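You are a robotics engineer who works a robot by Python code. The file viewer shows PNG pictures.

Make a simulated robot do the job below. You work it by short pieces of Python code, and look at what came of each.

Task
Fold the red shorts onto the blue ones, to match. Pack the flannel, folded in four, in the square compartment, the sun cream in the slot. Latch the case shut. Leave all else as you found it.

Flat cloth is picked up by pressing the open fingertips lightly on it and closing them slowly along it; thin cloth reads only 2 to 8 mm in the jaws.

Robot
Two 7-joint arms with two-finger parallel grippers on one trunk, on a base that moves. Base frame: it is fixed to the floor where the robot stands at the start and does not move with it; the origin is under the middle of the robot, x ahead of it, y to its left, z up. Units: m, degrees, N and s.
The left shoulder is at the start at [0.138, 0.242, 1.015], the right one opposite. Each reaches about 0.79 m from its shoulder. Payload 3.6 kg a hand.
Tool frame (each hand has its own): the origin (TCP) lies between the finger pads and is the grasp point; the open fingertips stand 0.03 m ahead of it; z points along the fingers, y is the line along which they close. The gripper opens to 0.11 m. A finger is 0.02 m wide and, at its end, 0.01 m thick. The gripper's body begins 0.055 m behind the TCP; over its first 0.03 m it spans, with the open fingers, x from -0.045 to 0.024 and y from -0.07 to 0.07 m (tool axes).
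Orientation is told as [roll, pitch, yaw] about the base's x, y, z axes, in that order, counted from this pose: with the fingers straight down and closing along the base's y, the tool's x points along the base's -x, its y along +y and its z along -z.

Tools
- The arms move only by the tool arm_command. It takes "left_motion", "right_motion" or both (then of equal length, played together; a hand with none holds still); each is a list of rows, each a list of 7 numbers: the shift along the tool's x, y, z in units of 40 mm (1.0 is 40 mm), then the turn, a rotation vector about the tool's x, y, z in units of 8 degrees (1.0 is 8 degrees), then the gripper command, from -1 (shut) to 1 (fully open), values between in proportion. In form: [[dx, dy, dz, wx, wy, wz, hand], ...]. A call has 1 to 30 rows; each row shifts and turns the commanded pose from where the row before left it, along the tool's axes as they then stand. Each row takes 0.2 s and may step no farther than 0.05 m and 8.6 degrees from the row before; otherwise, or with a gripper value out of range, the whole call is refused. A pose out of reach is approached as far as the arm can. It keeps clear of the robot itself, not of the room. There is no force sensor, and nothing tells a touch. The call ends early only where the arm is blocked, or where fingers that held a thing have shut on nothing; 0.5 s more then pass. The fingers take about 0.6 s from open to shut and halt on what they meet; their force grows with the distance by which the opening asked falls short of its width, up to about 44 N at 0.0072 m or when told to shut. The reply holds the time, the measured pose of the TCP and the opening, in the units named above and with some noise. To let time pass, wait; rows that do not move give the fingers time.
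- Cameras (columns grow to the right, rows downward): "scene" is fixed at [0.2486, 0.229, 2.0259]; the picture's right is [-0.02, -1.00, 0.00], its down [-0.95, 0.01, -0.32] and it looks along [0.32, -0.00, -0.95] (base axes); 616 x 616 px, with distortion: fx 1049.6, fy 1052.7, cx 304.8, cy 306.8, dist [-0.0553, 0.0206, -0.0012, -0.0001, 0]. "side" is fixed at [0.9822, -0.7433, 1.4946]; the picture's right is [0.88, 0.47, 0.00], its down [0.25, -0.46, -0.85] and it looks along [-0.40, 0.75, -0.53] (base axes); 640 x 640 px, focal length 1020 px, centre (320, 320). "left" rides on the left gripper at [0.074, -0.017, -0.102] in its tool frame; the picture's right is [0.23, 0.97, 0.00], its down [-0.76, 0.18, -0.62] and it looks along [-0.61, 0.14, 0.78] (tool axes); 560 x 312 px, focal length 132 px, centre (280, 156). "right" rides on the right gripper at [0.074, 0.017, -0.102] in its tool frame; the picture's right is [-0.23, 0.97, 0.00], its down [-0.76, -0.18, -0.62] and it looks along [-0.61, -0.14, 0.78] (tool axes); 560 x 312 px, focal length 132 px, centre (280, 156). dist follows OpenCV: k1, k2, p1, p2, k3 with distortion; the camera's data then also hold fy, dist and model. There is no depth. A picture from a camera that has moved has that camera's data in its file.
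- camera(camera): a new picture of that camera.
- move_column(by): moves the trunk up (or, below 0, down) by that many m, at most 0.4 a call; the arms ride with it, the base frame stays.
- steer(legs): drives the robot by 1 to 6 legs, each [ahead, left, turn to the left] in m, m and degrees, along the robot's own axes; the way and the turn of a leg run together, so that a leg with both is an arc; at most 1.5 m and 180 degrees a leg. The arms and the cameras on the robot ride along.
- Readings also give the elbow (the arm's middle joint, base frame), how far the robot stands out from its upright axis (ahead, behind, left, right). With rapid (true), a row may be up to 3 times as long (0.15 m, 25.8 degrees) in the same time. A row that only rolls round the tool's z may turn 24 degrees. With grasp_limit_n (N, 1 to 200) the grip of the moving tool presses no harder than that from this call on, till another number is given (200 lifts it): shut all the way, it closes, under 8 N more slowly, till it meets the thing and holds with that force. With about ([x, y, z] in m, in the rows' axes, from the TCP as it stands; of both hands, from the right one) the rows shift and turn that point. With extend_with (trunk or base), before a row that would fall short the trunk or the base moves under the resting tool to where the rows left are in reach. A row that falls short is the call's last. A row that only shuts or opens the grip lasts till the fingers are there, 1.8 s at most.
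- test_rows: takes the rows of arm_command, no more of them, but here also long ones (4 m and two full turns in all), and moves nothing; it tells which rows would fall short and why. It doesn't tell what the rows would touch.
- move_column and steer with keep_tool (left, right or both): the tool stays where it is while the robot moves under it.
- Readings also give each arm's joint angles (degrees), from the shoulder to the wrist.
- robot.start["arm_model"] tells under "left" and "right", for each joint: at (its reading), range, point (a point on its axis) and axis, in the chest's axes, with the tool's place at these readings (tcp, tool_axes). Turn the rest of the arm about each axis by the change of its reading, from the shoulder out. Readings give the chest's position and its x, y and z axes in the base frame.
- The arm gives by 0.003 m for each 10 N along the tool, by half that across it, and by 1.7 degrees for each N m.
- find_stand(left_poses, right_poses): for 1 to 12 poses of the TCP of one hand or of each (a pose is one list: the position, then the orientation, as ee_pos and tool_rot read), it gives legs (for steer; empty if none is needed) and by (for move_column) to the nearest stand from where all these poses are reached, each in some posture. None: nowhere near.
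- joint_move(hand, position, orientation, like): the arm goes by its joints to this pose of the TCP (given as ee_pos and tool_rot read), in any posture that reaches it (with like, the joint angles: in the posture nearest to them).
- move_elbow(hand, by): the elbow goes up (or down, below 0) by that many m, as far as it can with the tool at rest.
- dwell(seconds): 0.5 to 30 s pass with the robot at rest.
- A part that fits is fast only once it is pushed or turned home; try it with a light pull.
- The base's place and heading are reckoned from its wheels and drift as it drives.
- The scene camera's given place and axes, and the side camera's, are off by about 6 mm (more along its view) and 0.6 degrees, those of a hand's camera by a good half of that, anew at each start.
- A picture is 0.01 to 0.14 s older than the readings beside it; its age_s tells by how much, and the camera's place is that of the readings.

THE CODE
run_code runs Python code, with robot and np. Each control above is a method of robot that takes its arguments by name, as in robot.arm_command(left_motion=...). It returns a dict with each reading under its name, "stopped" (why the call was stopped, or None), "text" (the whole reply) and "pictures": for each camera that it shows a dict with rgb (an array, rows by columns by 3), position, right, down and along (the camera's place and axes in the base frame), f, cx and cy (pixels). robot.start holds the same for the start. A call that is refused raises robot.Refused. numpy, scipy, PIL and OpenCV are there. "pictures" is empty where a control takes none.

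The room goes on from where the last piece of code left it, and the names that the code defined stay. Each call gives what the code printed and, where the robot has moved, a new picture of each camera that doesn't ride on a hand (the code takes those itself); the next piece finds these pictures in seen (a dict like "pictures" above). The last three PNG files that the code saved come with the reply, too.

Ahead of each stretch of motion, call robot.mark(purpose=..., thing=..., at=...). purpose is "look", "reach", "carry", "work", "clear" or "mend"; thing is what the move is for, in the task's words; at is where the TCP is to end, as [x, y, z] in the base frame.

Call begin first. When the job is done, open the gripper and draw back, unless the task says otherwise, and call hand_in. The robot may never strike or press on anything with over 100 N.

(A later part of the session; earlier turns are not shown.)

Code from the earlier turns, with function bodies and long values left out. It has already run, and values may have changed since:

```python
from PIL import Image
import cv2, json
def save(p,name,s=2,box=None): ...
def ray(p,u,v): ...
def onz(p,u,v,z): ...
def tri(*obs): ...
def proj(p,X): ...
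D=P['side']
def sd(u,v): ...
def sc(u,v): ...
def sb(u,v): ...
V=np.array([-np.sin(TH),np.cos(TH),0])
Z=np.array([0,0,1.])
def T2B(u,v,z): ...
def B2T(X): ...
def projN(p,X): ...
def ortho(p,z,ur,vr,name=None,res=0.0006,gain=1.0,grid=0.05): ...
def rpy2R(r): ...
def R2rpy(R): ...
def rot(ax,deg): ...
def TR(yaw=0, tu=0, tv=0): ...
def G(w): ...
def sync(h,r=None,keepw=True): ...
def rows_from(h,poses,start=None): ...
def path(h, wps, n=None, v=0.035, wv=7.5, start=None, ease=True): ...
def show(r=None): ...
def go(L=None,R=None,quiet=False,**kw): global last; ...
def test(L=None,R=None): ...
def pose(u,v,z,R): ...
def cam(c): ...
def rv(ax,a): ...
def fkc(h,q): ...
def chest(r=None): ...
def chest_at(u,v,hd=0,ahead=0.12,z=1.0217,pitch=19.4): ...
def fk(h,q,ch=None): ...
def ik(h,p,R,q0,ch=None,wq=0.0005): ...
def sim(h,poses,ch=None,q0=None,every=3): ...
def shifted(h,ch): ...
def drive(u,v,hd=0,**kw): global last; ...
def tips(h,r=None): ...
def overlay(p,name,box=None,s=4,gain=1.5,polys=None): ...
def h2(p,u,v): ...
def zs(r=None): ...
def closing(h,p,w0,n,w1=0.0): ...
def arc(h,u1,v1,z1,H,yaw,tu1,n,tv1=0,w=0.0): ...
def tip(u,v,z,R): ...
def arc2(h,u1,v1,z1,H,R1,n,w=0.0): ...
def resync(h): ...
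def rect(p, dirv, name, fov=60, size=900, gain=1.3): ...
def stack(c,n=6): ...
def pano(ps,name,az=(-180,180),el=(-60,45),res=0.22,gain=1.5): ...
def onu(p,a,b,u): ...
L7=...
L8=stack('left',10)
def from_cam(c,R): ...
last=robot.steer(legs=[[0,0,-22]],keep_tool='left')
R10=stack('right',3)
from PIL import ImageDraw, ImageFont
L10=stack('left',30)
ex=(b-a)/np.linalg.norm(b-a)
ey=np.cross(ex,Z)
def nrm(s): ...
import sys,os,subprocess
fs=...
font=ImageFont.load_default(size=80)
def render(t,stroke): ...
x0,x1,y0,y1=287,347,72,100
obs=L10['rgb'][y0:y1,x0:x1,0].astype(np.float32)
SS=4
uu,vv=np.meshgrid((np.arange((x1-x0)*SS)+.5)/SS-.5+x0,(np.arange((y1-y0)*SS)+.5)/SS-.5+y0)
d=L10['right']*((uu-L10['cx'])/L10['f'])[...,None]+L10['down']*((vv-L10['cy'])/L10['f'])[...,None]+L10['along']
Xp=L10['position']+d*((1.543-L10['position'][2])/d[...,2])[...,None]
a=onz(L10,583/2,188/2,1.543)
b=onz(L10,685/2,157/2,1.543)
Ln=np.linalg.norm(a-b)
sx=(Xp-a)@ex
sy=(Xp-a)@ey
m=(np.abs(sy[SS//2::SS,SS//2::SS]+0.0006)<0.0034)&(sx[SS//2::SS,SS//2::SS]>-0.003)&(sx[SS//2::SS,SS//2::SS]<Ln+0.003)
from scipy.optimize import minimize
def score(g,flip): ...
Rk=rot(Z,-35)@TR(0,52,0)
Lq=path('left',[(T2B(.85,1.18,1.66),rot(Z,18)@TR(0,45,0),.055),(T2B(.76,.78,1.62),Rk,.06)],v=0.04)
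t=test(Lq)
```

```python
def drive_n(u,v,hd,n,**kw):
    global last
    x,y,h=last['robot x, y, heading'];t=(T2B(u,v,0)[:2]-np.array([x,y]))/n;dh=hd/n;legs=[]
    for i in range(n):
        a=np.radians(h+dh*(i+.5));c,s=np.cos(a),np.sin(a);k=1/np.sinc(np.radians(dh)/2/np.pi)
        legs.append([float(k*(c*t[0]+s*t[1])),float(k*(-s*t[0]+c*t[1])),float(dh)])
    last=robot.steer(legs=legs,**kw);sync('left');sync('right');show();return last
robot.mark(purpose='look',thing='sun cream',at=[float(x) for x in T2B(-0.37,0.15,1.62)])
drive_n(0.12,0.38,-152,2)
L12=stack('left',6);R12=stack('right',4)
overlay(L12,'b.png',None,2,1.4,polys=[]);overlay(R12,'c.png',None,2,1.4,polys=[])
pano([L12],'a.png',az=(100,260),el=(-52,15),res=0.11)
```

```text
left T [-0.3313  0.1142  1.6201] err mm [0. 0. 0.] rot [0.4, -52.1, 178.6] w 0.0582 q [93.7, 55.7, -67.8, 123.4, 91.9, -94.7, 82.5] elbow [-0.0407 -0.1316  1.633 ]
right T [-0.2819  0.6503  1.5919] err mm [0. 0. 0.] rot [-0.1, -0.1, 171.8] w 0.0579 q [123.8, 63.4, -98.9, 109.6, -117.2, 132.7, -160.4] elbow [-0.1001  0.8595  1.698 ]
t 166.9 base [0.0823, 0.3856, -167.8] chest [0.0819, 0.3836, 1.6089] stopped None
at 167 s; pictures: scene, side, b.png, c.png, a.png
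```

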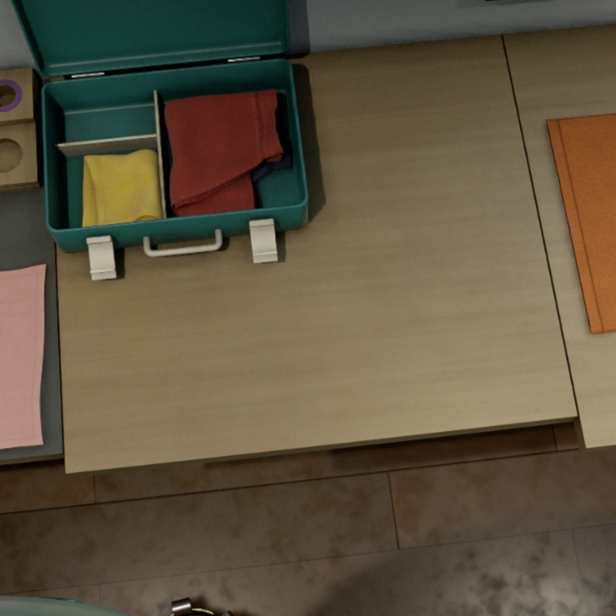

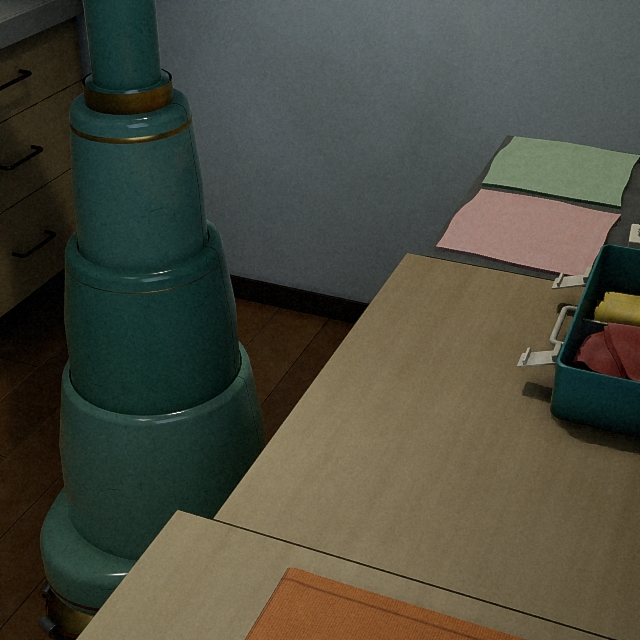

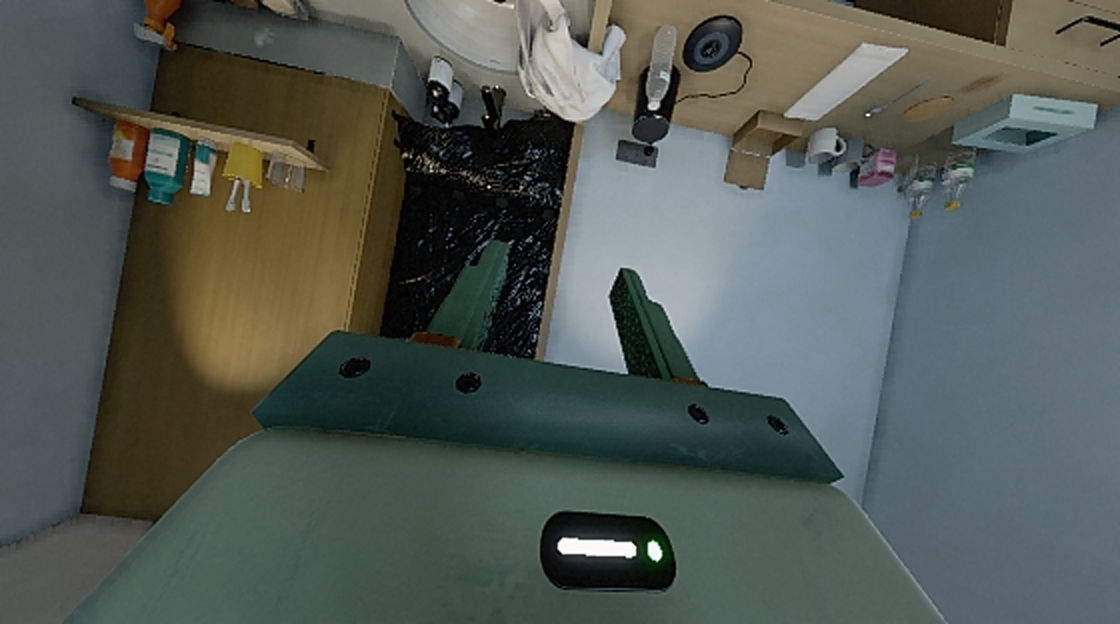

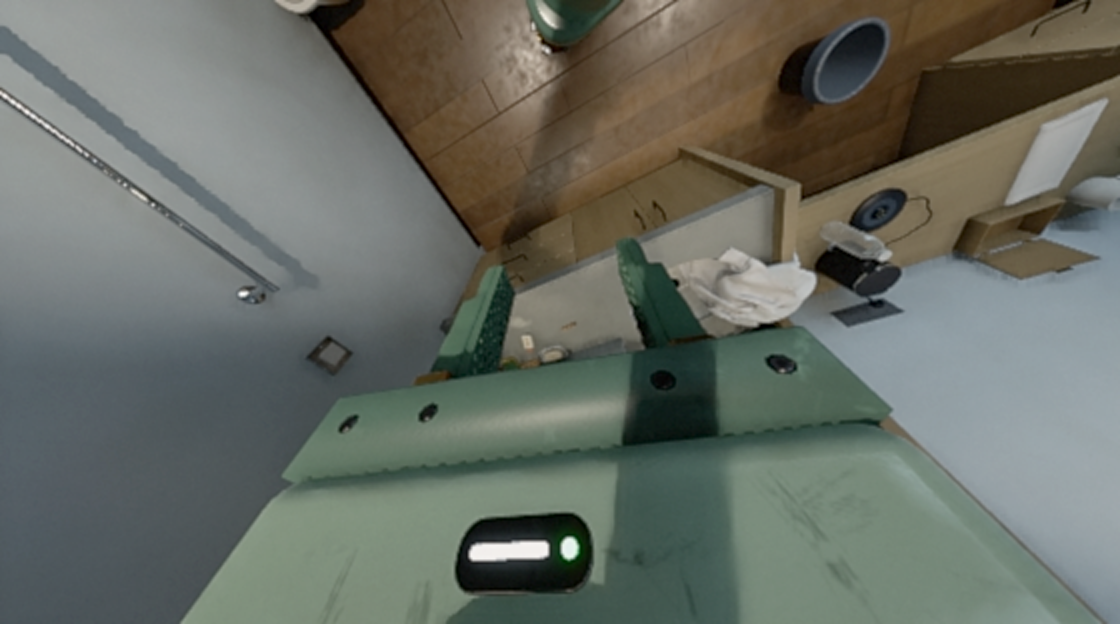

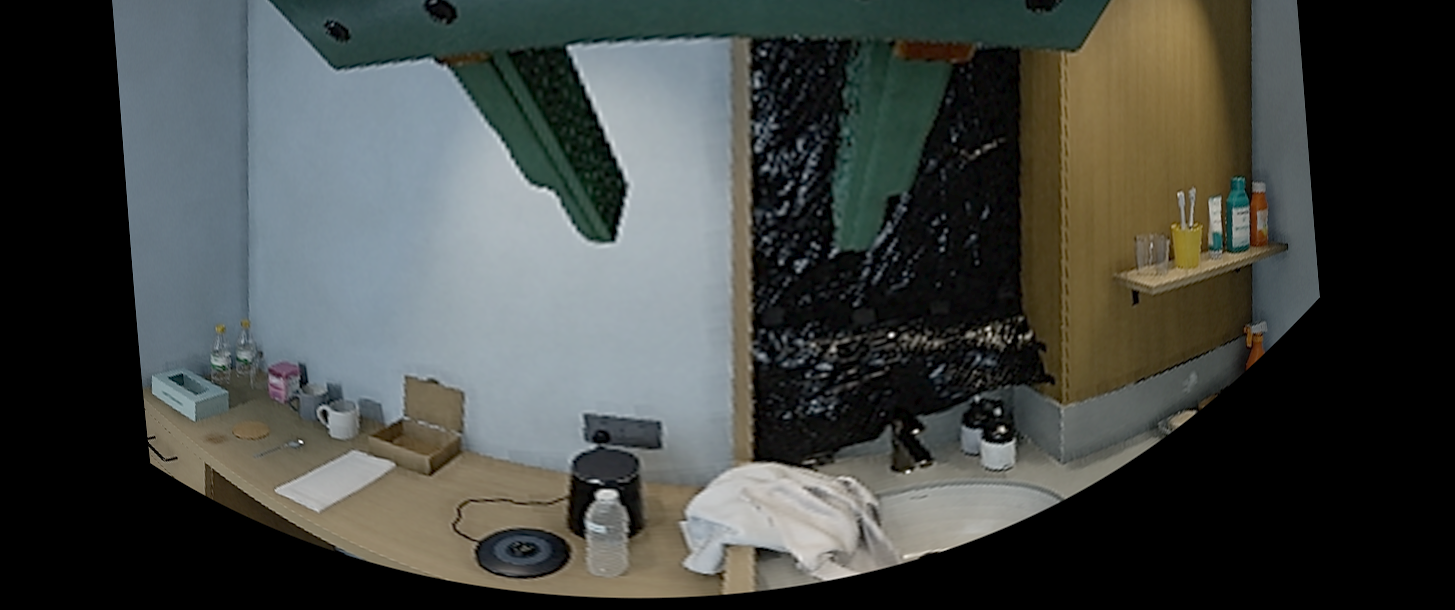

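```python
L12=stack('left',16);R12=stack('right',16)
rect(L12,ray(L12,90,70)[1],'a.png',26,1000,1.5)
rect(R12,ray(R12,275,160)[1],'b.png',50,1000,1.5)
rect(L12,ray(L12,440,55)[1],'c.png',42,1000,1.5)
for u in (-0.9,-1.0,-1.1):
    print(u,onu(L12,64,60,u),onu(L12,61,95,u))
print(B2T(onz(R12,242,125,0)),B2T(onz(R12,340,75,0)))
```

```text
-0.9 [-0.9     1.2616  1.335 ] [-0.9     1.246   1.5124]
-1.0 [-1.      1.4262  1.2935] [-1.      1.4083  1.4964]
-1.1 [-1.1     1.5908  1.2521] [-1.1     1.5707  1.4804]
[-0.6925  1.4516  0.    ] [-0.701   0.1201  0.    ]
at 167 s; pictures: a.png, b.png, c.png
```

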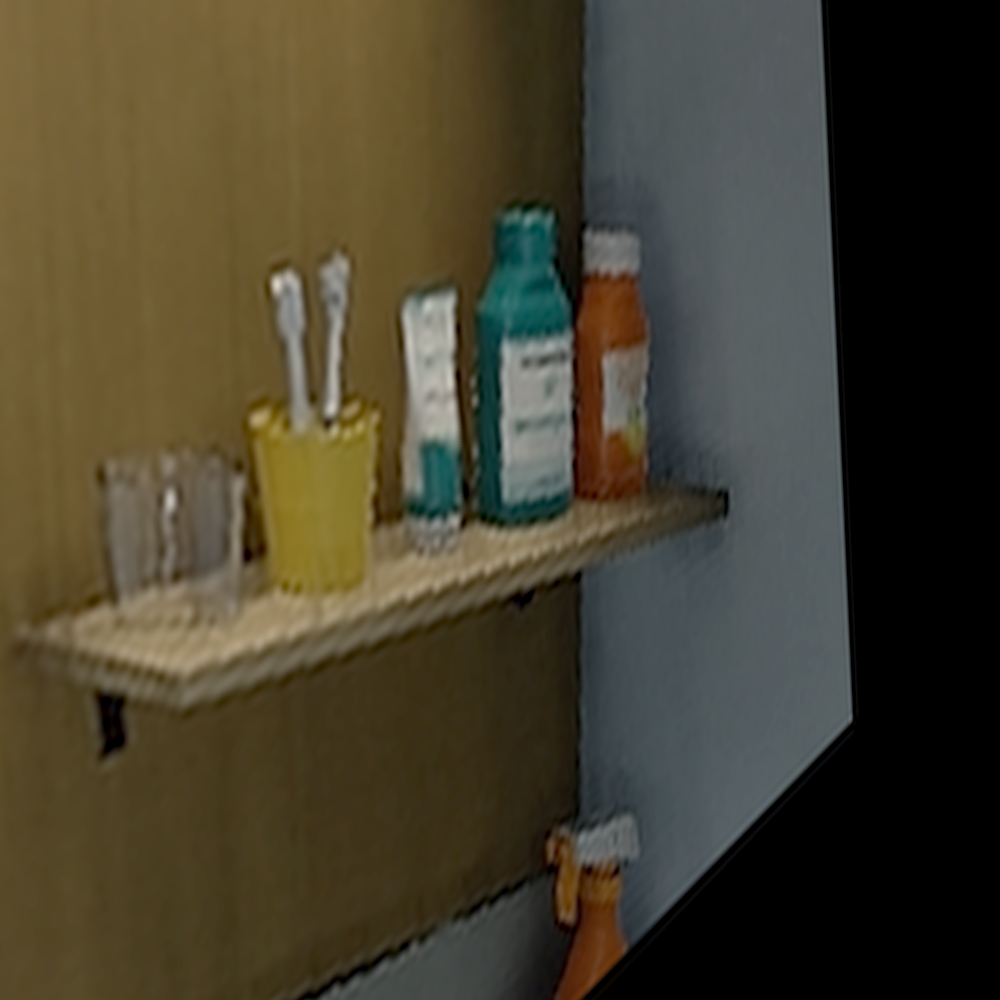

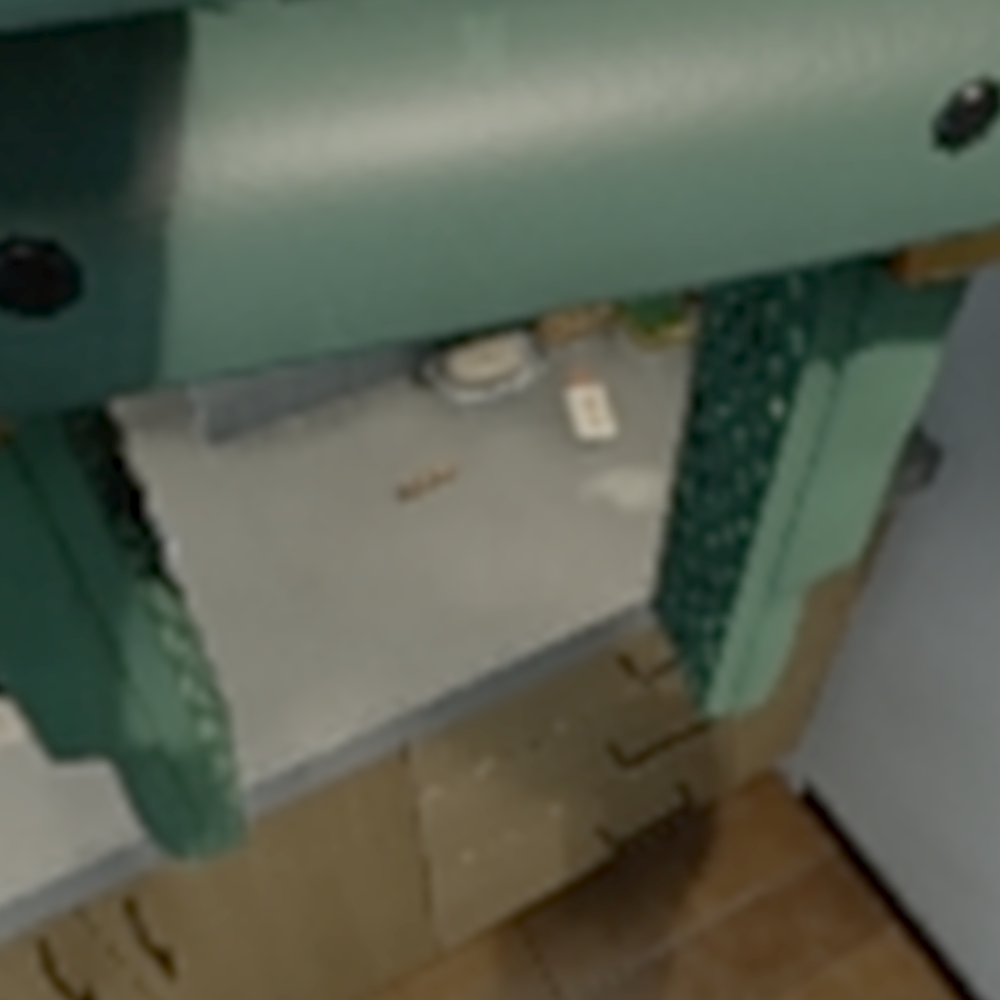

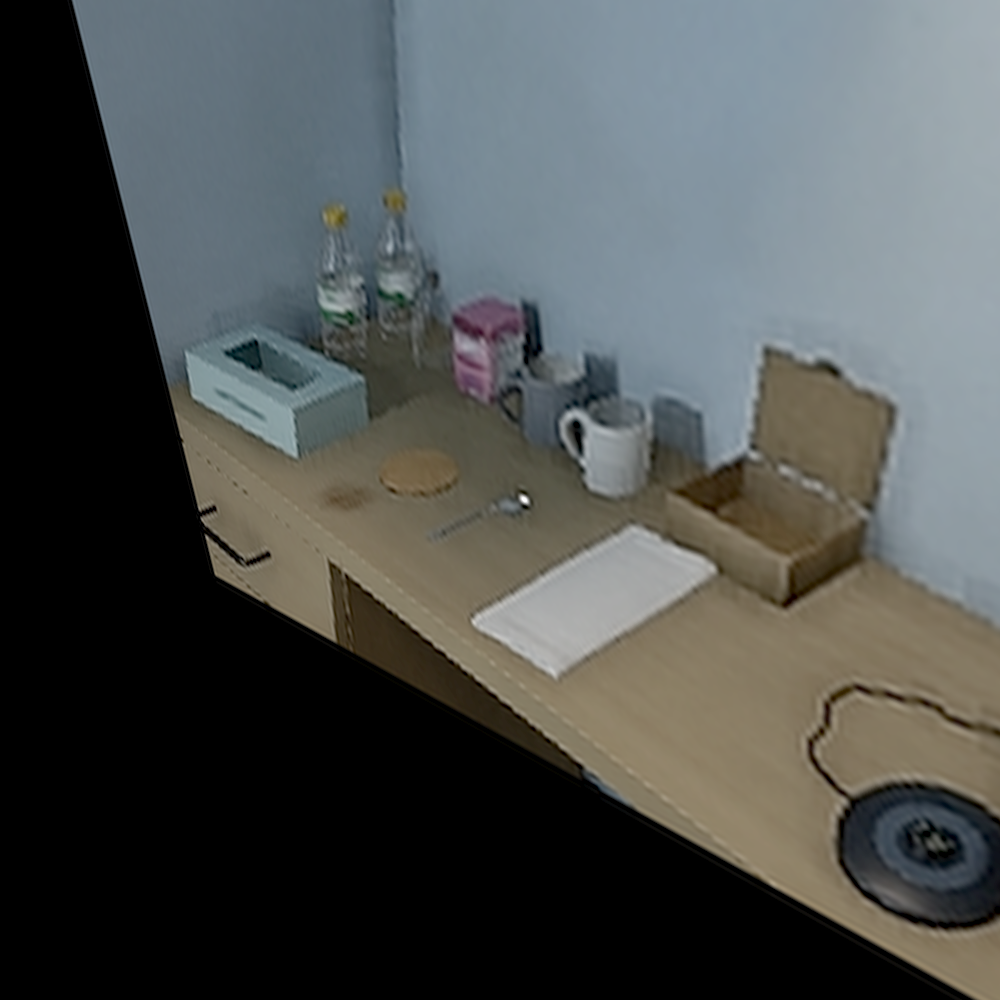

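```python
overlay(R12,'a.png',(230,110,400,200),7,1.3,polys=[])
def onv(p,a,b,v):
    o,d=ray(p,a,b);s=(v-o@V)/(d@V);return B2T(o+s*d)
for z in (0.82,0.86,0.90): print(z,'tube',B2T(onz(R12,263.5,171,z)),'edge',B2T(onz(R12,258,146,z)),B2T(onz(R12,385,94,z)),'dish',B2T(onz(R12,277,178,z)))
print('rail',[onv(R12,a/2,b/2,1.37) for a,b in((0,92),(140,195),(275,288))],onv(R12,125,147,1.4))
print('side: counter edge',[onu(D,a,b,u) for u in(-0.68,-0.72) for a,b in((0,22),(78,0))])
X,e=tri((R12,386,93),(L12,295,22));print('partition',B2T(X),e)
X,e=tri((R12,440,104),(L12,357,21));print('kettle base',B2T(X),e)
```

```text
0.82 tube [-0.9287  1.1533  0.82  ] edge [-0.6666  1.0448  0.82  ] [-0.6947  0.1322  0.82  ] dish [-1.0718  1.0857  0.82  ]
0.86 tube [-0.8961  1.1288  0.86  ] edge [-0.6459  1.0252  0.86  ] [-0.6727  0.1543  0.86  ] dish [-1.0327  1.0642  0.86  ]
0.9 tube [-0.8634  1.1043  0.9   ] edge [-0.6253  1.0057  0.9   ] [-0.6508  0.1765  0.9   ] dish [-0.9935  1.0428  0.9   ]
rail [array([0.1813, 1.37  , 1.1746]), array([0.0173, 1.37  , 1.1805]), array([-0.2159,  1.37  ,  1.1765])] [-0.1996  1.4     1.2026]
side: counter edge [array([-0.68  ,  1.0637,  0.8447]), array([-0.68  ,  1.374 ,  0.8218]), array([-0.72  ,  1.1115,  0.8283]), array([-0.72  ,  1.4297,  0.8048])]
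partition [-0.6582  0.1782  1.0432] [0.09103419406712492, 0.0910341940671249]
kettle base [-0.9311 -0.1949  0.8072] [0.0018620310974039203, 0.0018620310974040164]
at 167 s; pictures: a.png
```

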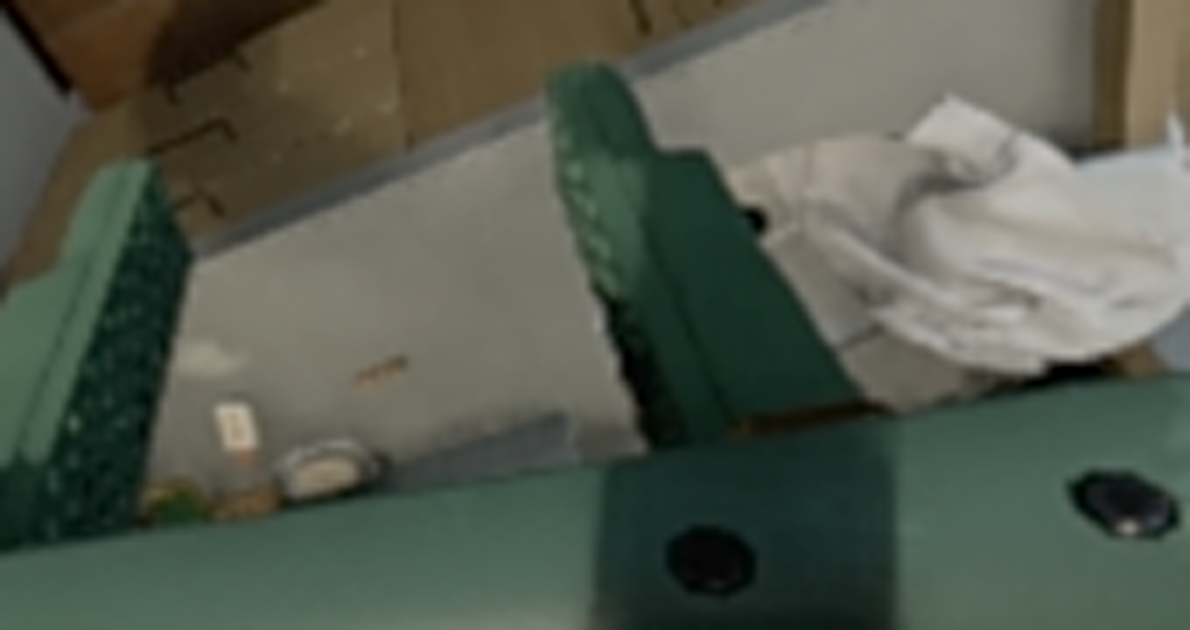

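```python
robot.mark(purpose='reach',thing='sun cream',at=[float(x) for x in T2B(-0.93,1.15,0.85)])
last=robot.move_column(by=-0.4);print(last['stopped'])
last=robot.move_column(by=-0.13);sync('left');sync('right');show()
drive_n(-0.32,0.75,-6.7,1)
print(last['stands out'],last['chest axes'])
R13=stack('right',6);L13=stack('left',4)
overlay(R13,'b.png',None,2,1.3,polys=[]);overlay(L13,'c.png',None,2,1.3,polys=[])
```

```text
None
left T [-0.3311  0.1135  1.0909] err mm [0. 0. 0.] rot [0.6, -52.0, 178.5] w 0.0582 q [110.2, 61.9, -60.8, 141.2, 104.1, -106.2, 97.5] elbow [-0.1    -0.1601  1.1041]
right T [-0.2826  0.6504  1.0626] err mm [0. 0. 0.] rot [-0.3, 0.0, 172.0] w 0.0579 q [133.3, 74.0, -82.2, 127.3, -120.4, 147.0, -159.4] elbow [-0.1543  0.8799  1.1319]
t 174.8 base [0.0824, 0.3857, -167.7] chest [-0.0098, 0.3639, 1.0795] stopped None
left T [-0.8072  0.5587  1.0899] err mm [0. 0. 0.] rot [0.5, -51.9, 171.9] w 0.0582 q [110.0, 61.7, -60.9, 141.1, 103.9, -106.2, 97.5] elbow [-0.6098  0.2606  1.104 ]
right T [-0.6964  1.0859  1.062 ] err mm [0. 0. 0.] rot [-0.4, 0.1, 165.4] w 0.0579 q [133.2, 74.0, -82.3, 127.4, -120.4, 146.9, -159.4] elbow [-0.5431  1.299   1.1321]
t 180.5 base [-0.4043, 0.7264, -174.3] chest [-0.4952, 0.721, 1.0796] stopped None
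[0.52, 0.32, 0.58, 0.6] [[-0.9609, -0.0952, -0.26], [0.0987, -0.9951, -0.0004], [-0.2587, -0.0261, 0.9656]]
at 180 s; pictures: scene, side, b.png, c.png
```

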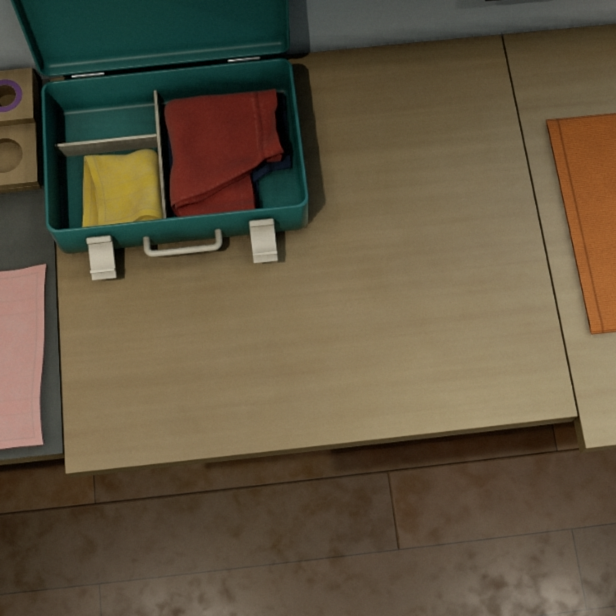

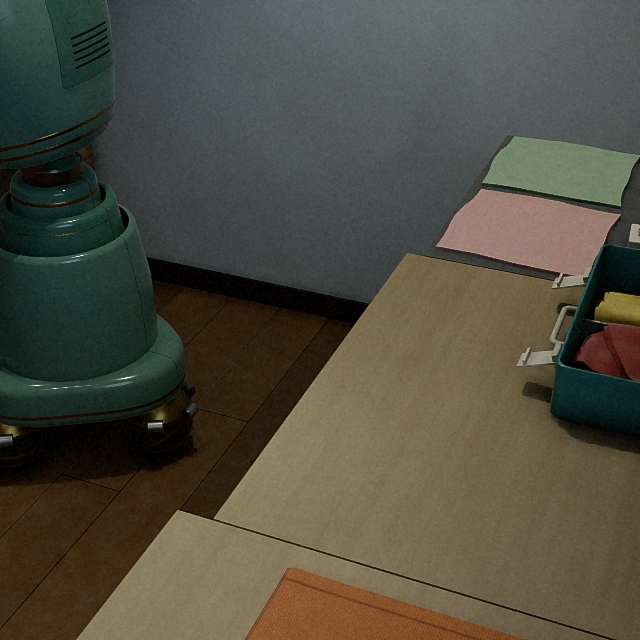

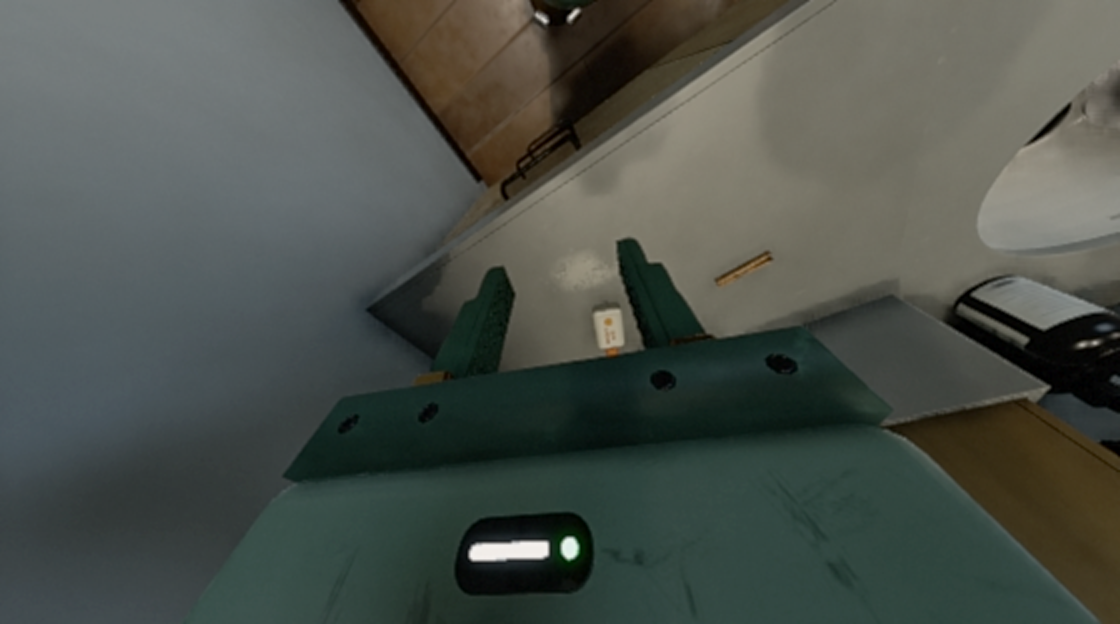

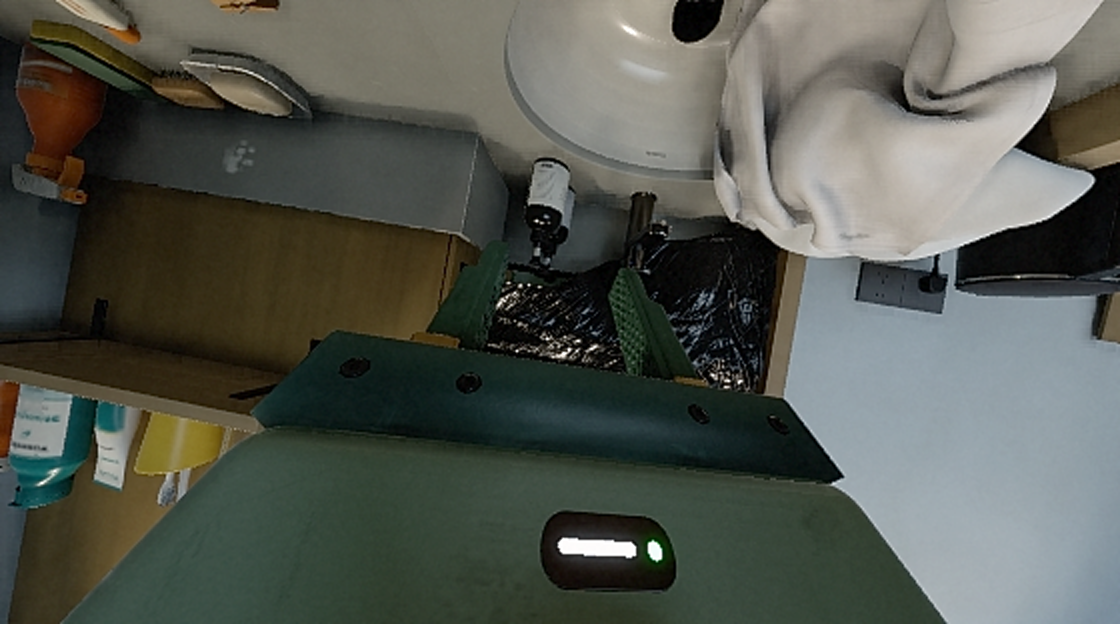

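```python
R14=stack('right',6); L14=stack('left',6)
show()
```

```text
left T [-0.8072  0.5587  1.0899] err mm [0. 0. 0.] rot [0.5, -51.9, 171.9] w 0.0582 q [110.0, 61.7, -60.9, 141.1, 103.9, -106.2, 97.5] elbow [-0.6098  0.2606  1.104 ]
right T [-0.6964  1.0859  1.062 ] err mm [0. 0. 0.] rot [-0.4, 0.1, 165.4] w 0.0579 q [133.2, 74.0, -82.3, 127.4, -120.4, 146.9, -159.4] elbow [-0.5431  1.299   1.1321]
t 180.5 base [-0.4043, 0.7264, -174.3] chest [-0.4952, 0.721, 1.0796] stopped None
at 180 s; pictures: none, as the robot has not moved
```

```python
overlay(R14,'a.png',s=2,gain=1.3,polys=[])
overlay(R14,'b.png',box=(260,120,350,210),s=10,gain=1.1,polys=[])
overlay(L14,'c.png',s=2,gain=1.3,polys=[])
print(B2T(R14['position']),B2T(L14['position']),B2T(R12['position']))
```

```text
[-0.6334  1.0443  1.1657] [-0.6798  0.5455  1.0937] [-0.2143  0.6167  1.6955]
at 180 s; pictures: a.png, b.png, c.png
```

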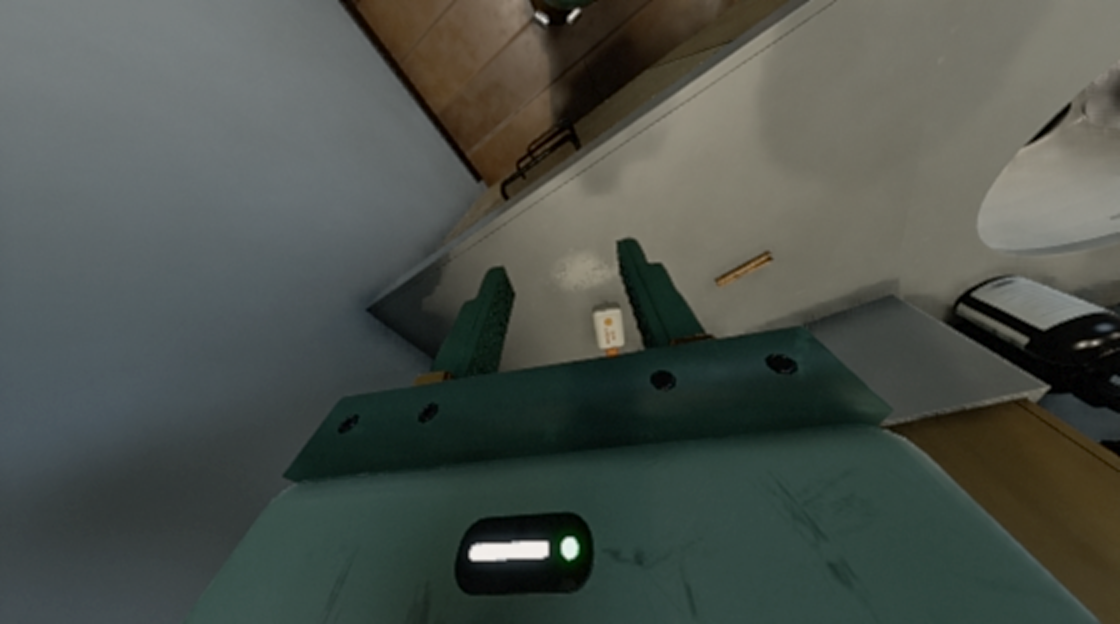

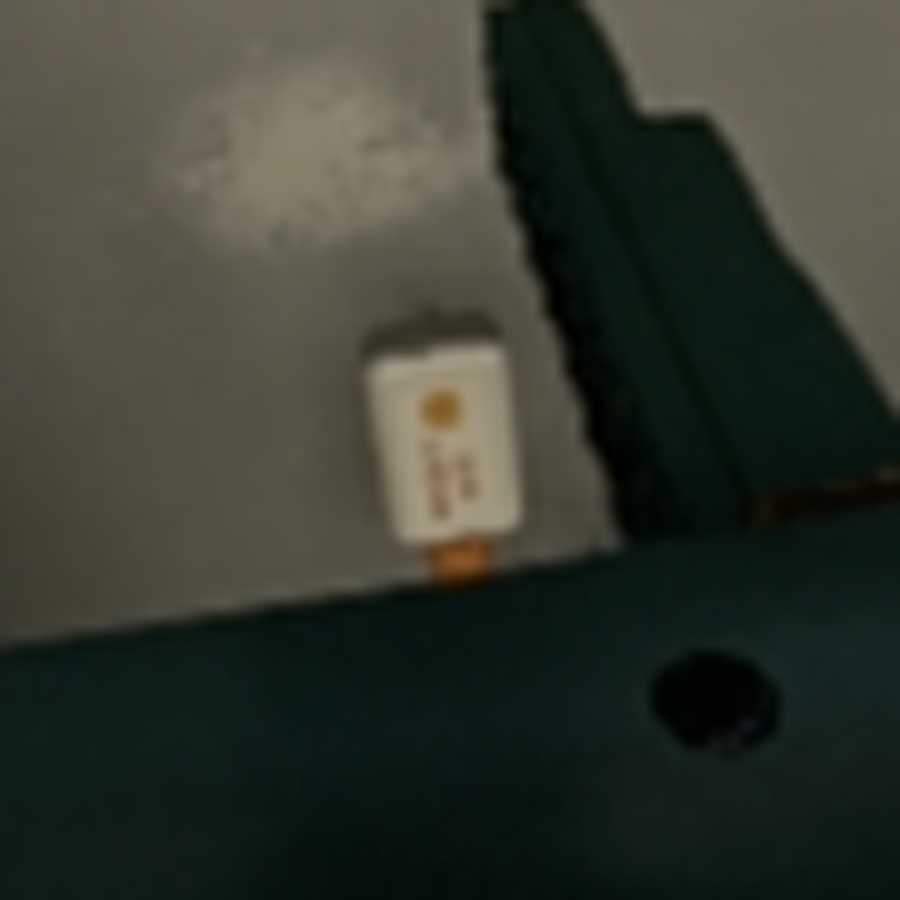

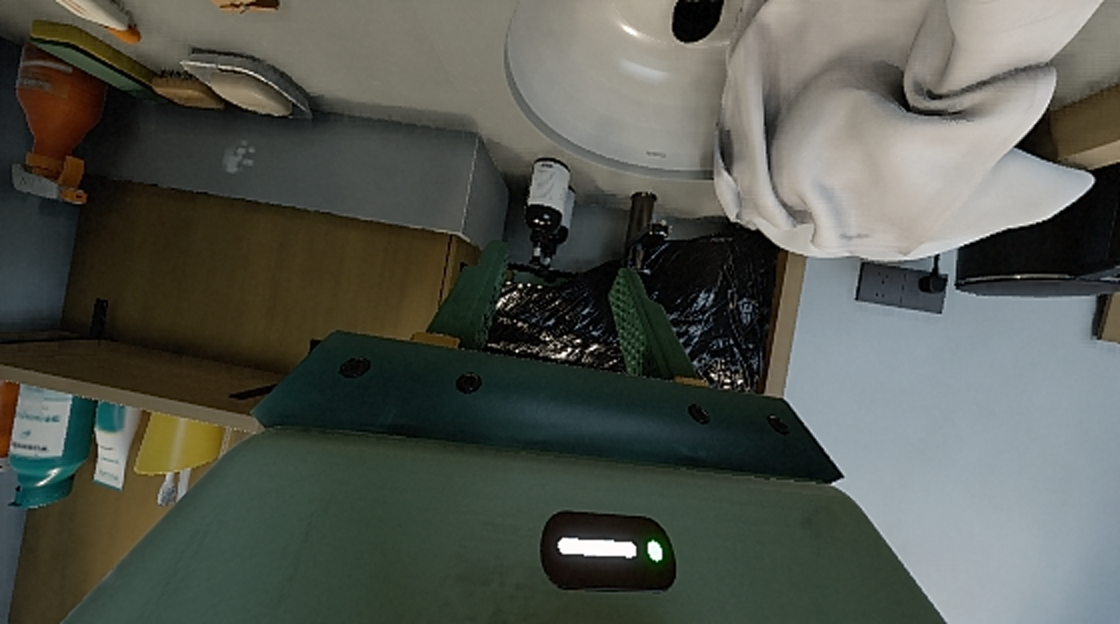

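```python
overlay(L14,'c.png',box=(0,0,140,80),s=8,gain=1.3,polys=[])
X,e=tri((R14,305.6,176),h2(L14,126,35));print(B2T(X),e)
X,e=tri((R14,303.5,160.5),(R12,263.5,171));print(B2T(X),e)
X,e=tri((R14,305.6,176),(R12,263.5,171));print(B2T(X),e)
for z in (0.78,0.80,0.82,0.84):
    print(z,[B2T(onz(R14,260+x/10-.45,120+y/10-.45,z)).round(3) for x,y in [(368,368),(503,342),(523,530),(398,545),(460,560)]])
overlay(R12,'d.png',box=(230,140,300,200),s=12,gain=1.3,polys=[])
ortho(R14,0.82,(-1.05,-0.65),(0.85,1.4),'e.png',res=0.0006,gain=1.3)
```

```text
[-0.9531  1.1556  0.8537] [0.006229812775191905, 0.006229812775192066]
[-0.8984  1.1317  0.8535] [0.002297640902549006, 0.0022976409025490165]
[-0.8887  1.1254  0.8977] [0.02144833113133109, 0.021448331131330836]
0.78 [array([-0.924,  1.165,  0.78 ]), array([-0.941,  1.117,  0.78 ]), array([-1.035,  1.153,  0.78 ]), array([-1.015,  1.2  ,  0.78 ]), array([-1.037,  1.183,  0.78 ])]
0.8 [array([-0.909,  1.159,  0.8  ]), array([-0.925,  1.113,  0.8  ]), array([-1.014,  1.147,  0.8  ]), array([-0.995,  1.192,  0.8  ]), array([-1.016,  1.176,  0.8  ])]
0.82 [array([-0.894,  1.152,  0.82 ]), array([-0.909,  1.11 ,  0.82 ]), array([-0.993,  1.141,  0.82 ]), array([-0.975,  1.184,  0.82 ]), array([-0.995,  1.168,  0.82 ])]
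0.84 [array([-0.879,  1.146,  0.84 ]), array([-0.893,  1.106,  0.84 ]), array([-0.973,  1.136,  0.84 ]), array([-0.955,  1.176,  0.84 ]), array([-0.974,  1.161,  0.84 ])]
at 180 s; pictures: c.png, d.png, e.png
```

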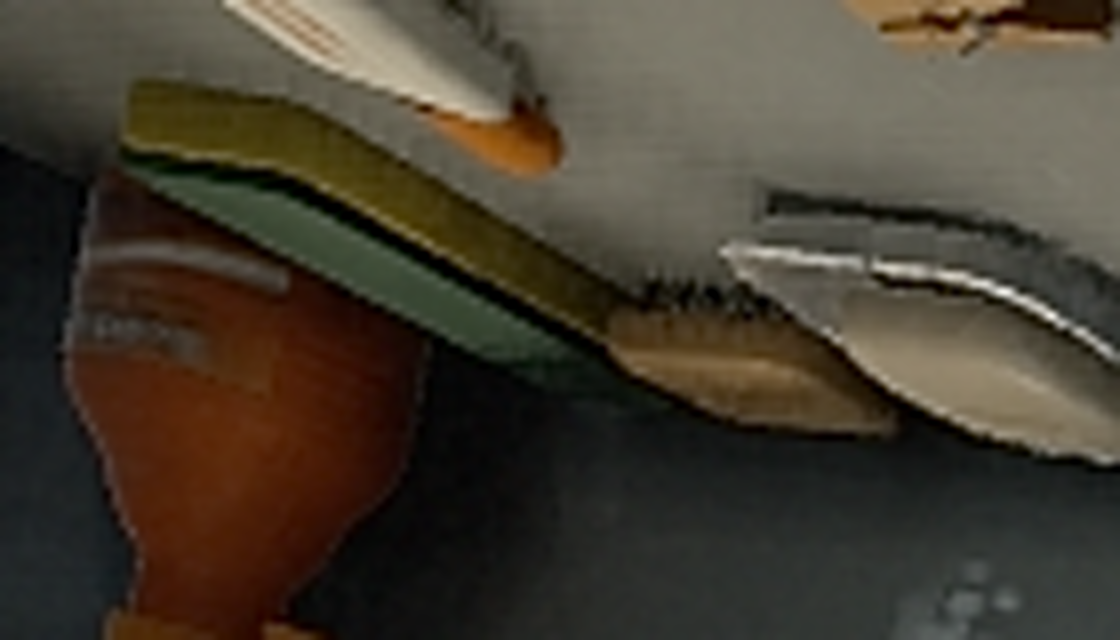

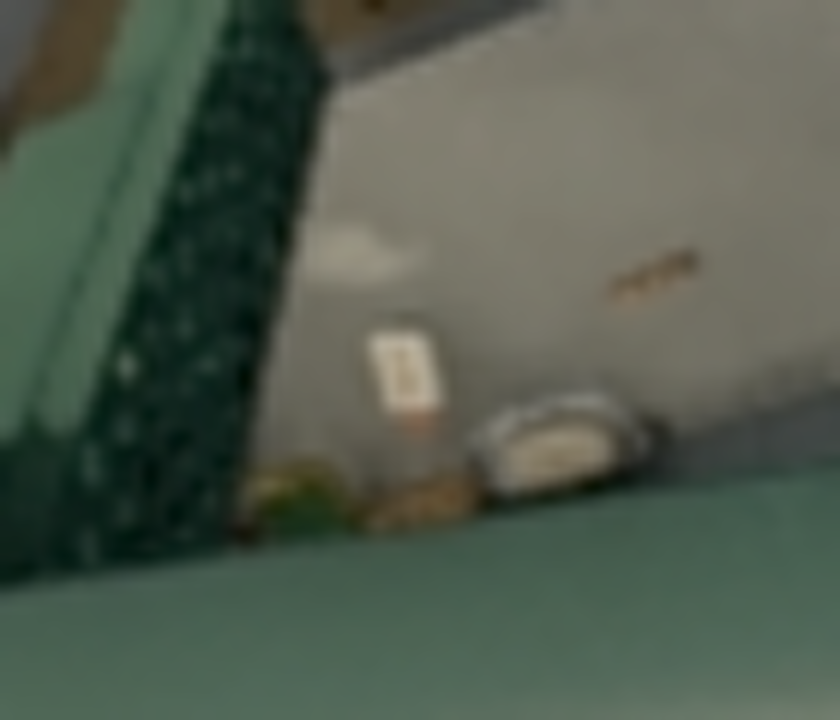

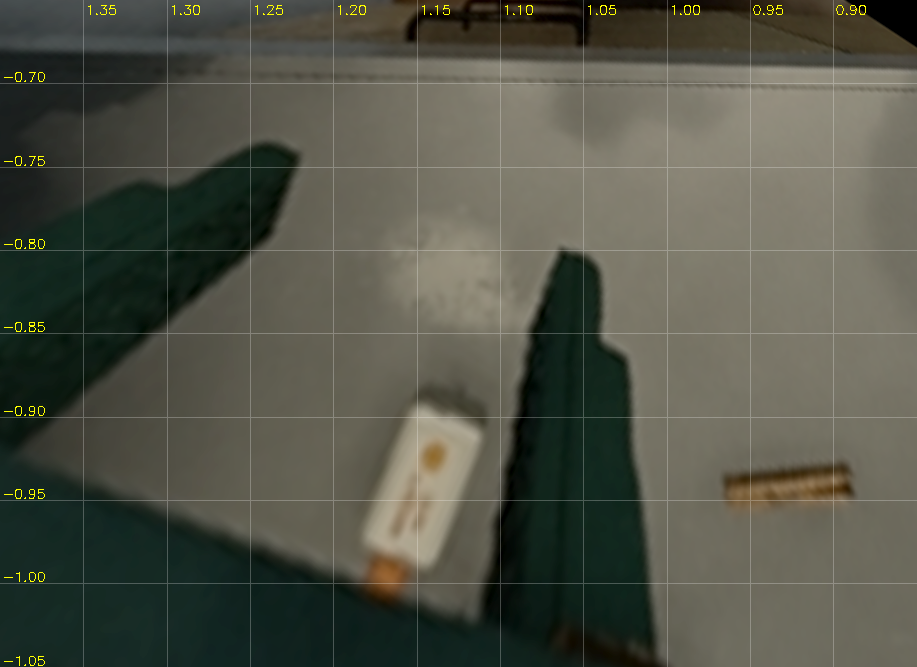

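```python
def RP(yaw,p,r=0): return rot(Z,yaw)@TR(0,p,r)
Rg=RP(158,22)
g0=tip(-0.875,1.122,0.848,Rg)
pre=g0-Rg[:,2]*0.075
sync('right')
Rq=path('right',[(pre,Rg,0.07)])
print(B2T(pre),len(Rq));t=test(None,Rq);print(t['text'][:400] if isinstance(t,dict) else t)
```

```text
[-0.8385  1.1073  0.9454] 8
every row is in reach
every row is in reach
at 180 s; pictures: scene, side
```

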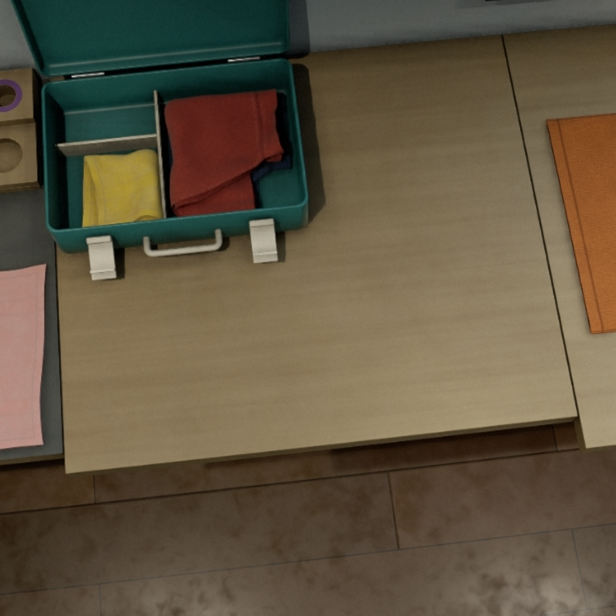

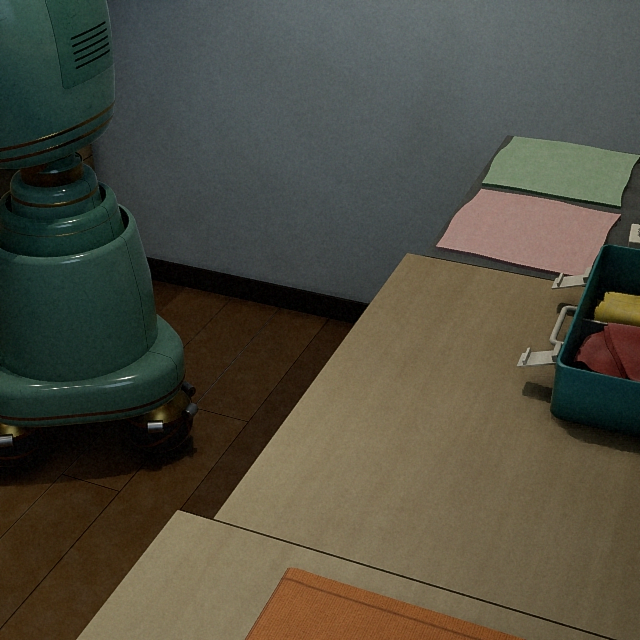

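```python
robot.mark(purpose='reach',thing='sun cream',at=[float(x) for x in g0])
go(None,Rq)
R15=stack('right',6)
overlay(R15,'a.png',s=2,gain=1.3)
overlay(R15,'b.png',box=(240,70,360,190),s=8,gain=1.2,polys=[])
```

```text
left T [-0.8073  0.5592  1.0899] err mm [-0.2  0.4  0. ] rot [0.6, -51.9, 171.9] w 0.0582 q [110.0, 61.8, -60.9, 141.1, 103.9, -106.1, 97.5] elbow [-0.6087  0.2603  1.104 ]
right T [-0.8383  1.1077  0.9448] err mm [ 0.2  0.5 -0.6] rot [-0.1, -21.9, 163.7] w 0.0678 q [110.5, 70.4, -87.0, 122.5, -140.3, 109.3, -141.8] elbow [-0.5749  1.2908  1.089 ]
t 182.4 base [-0.4042, 0.7263, -174.3] chest [-0.4954, 0.7214, 1.0796] stopped None
at 182 s; pictures: scene, side, a.png, b.png
```

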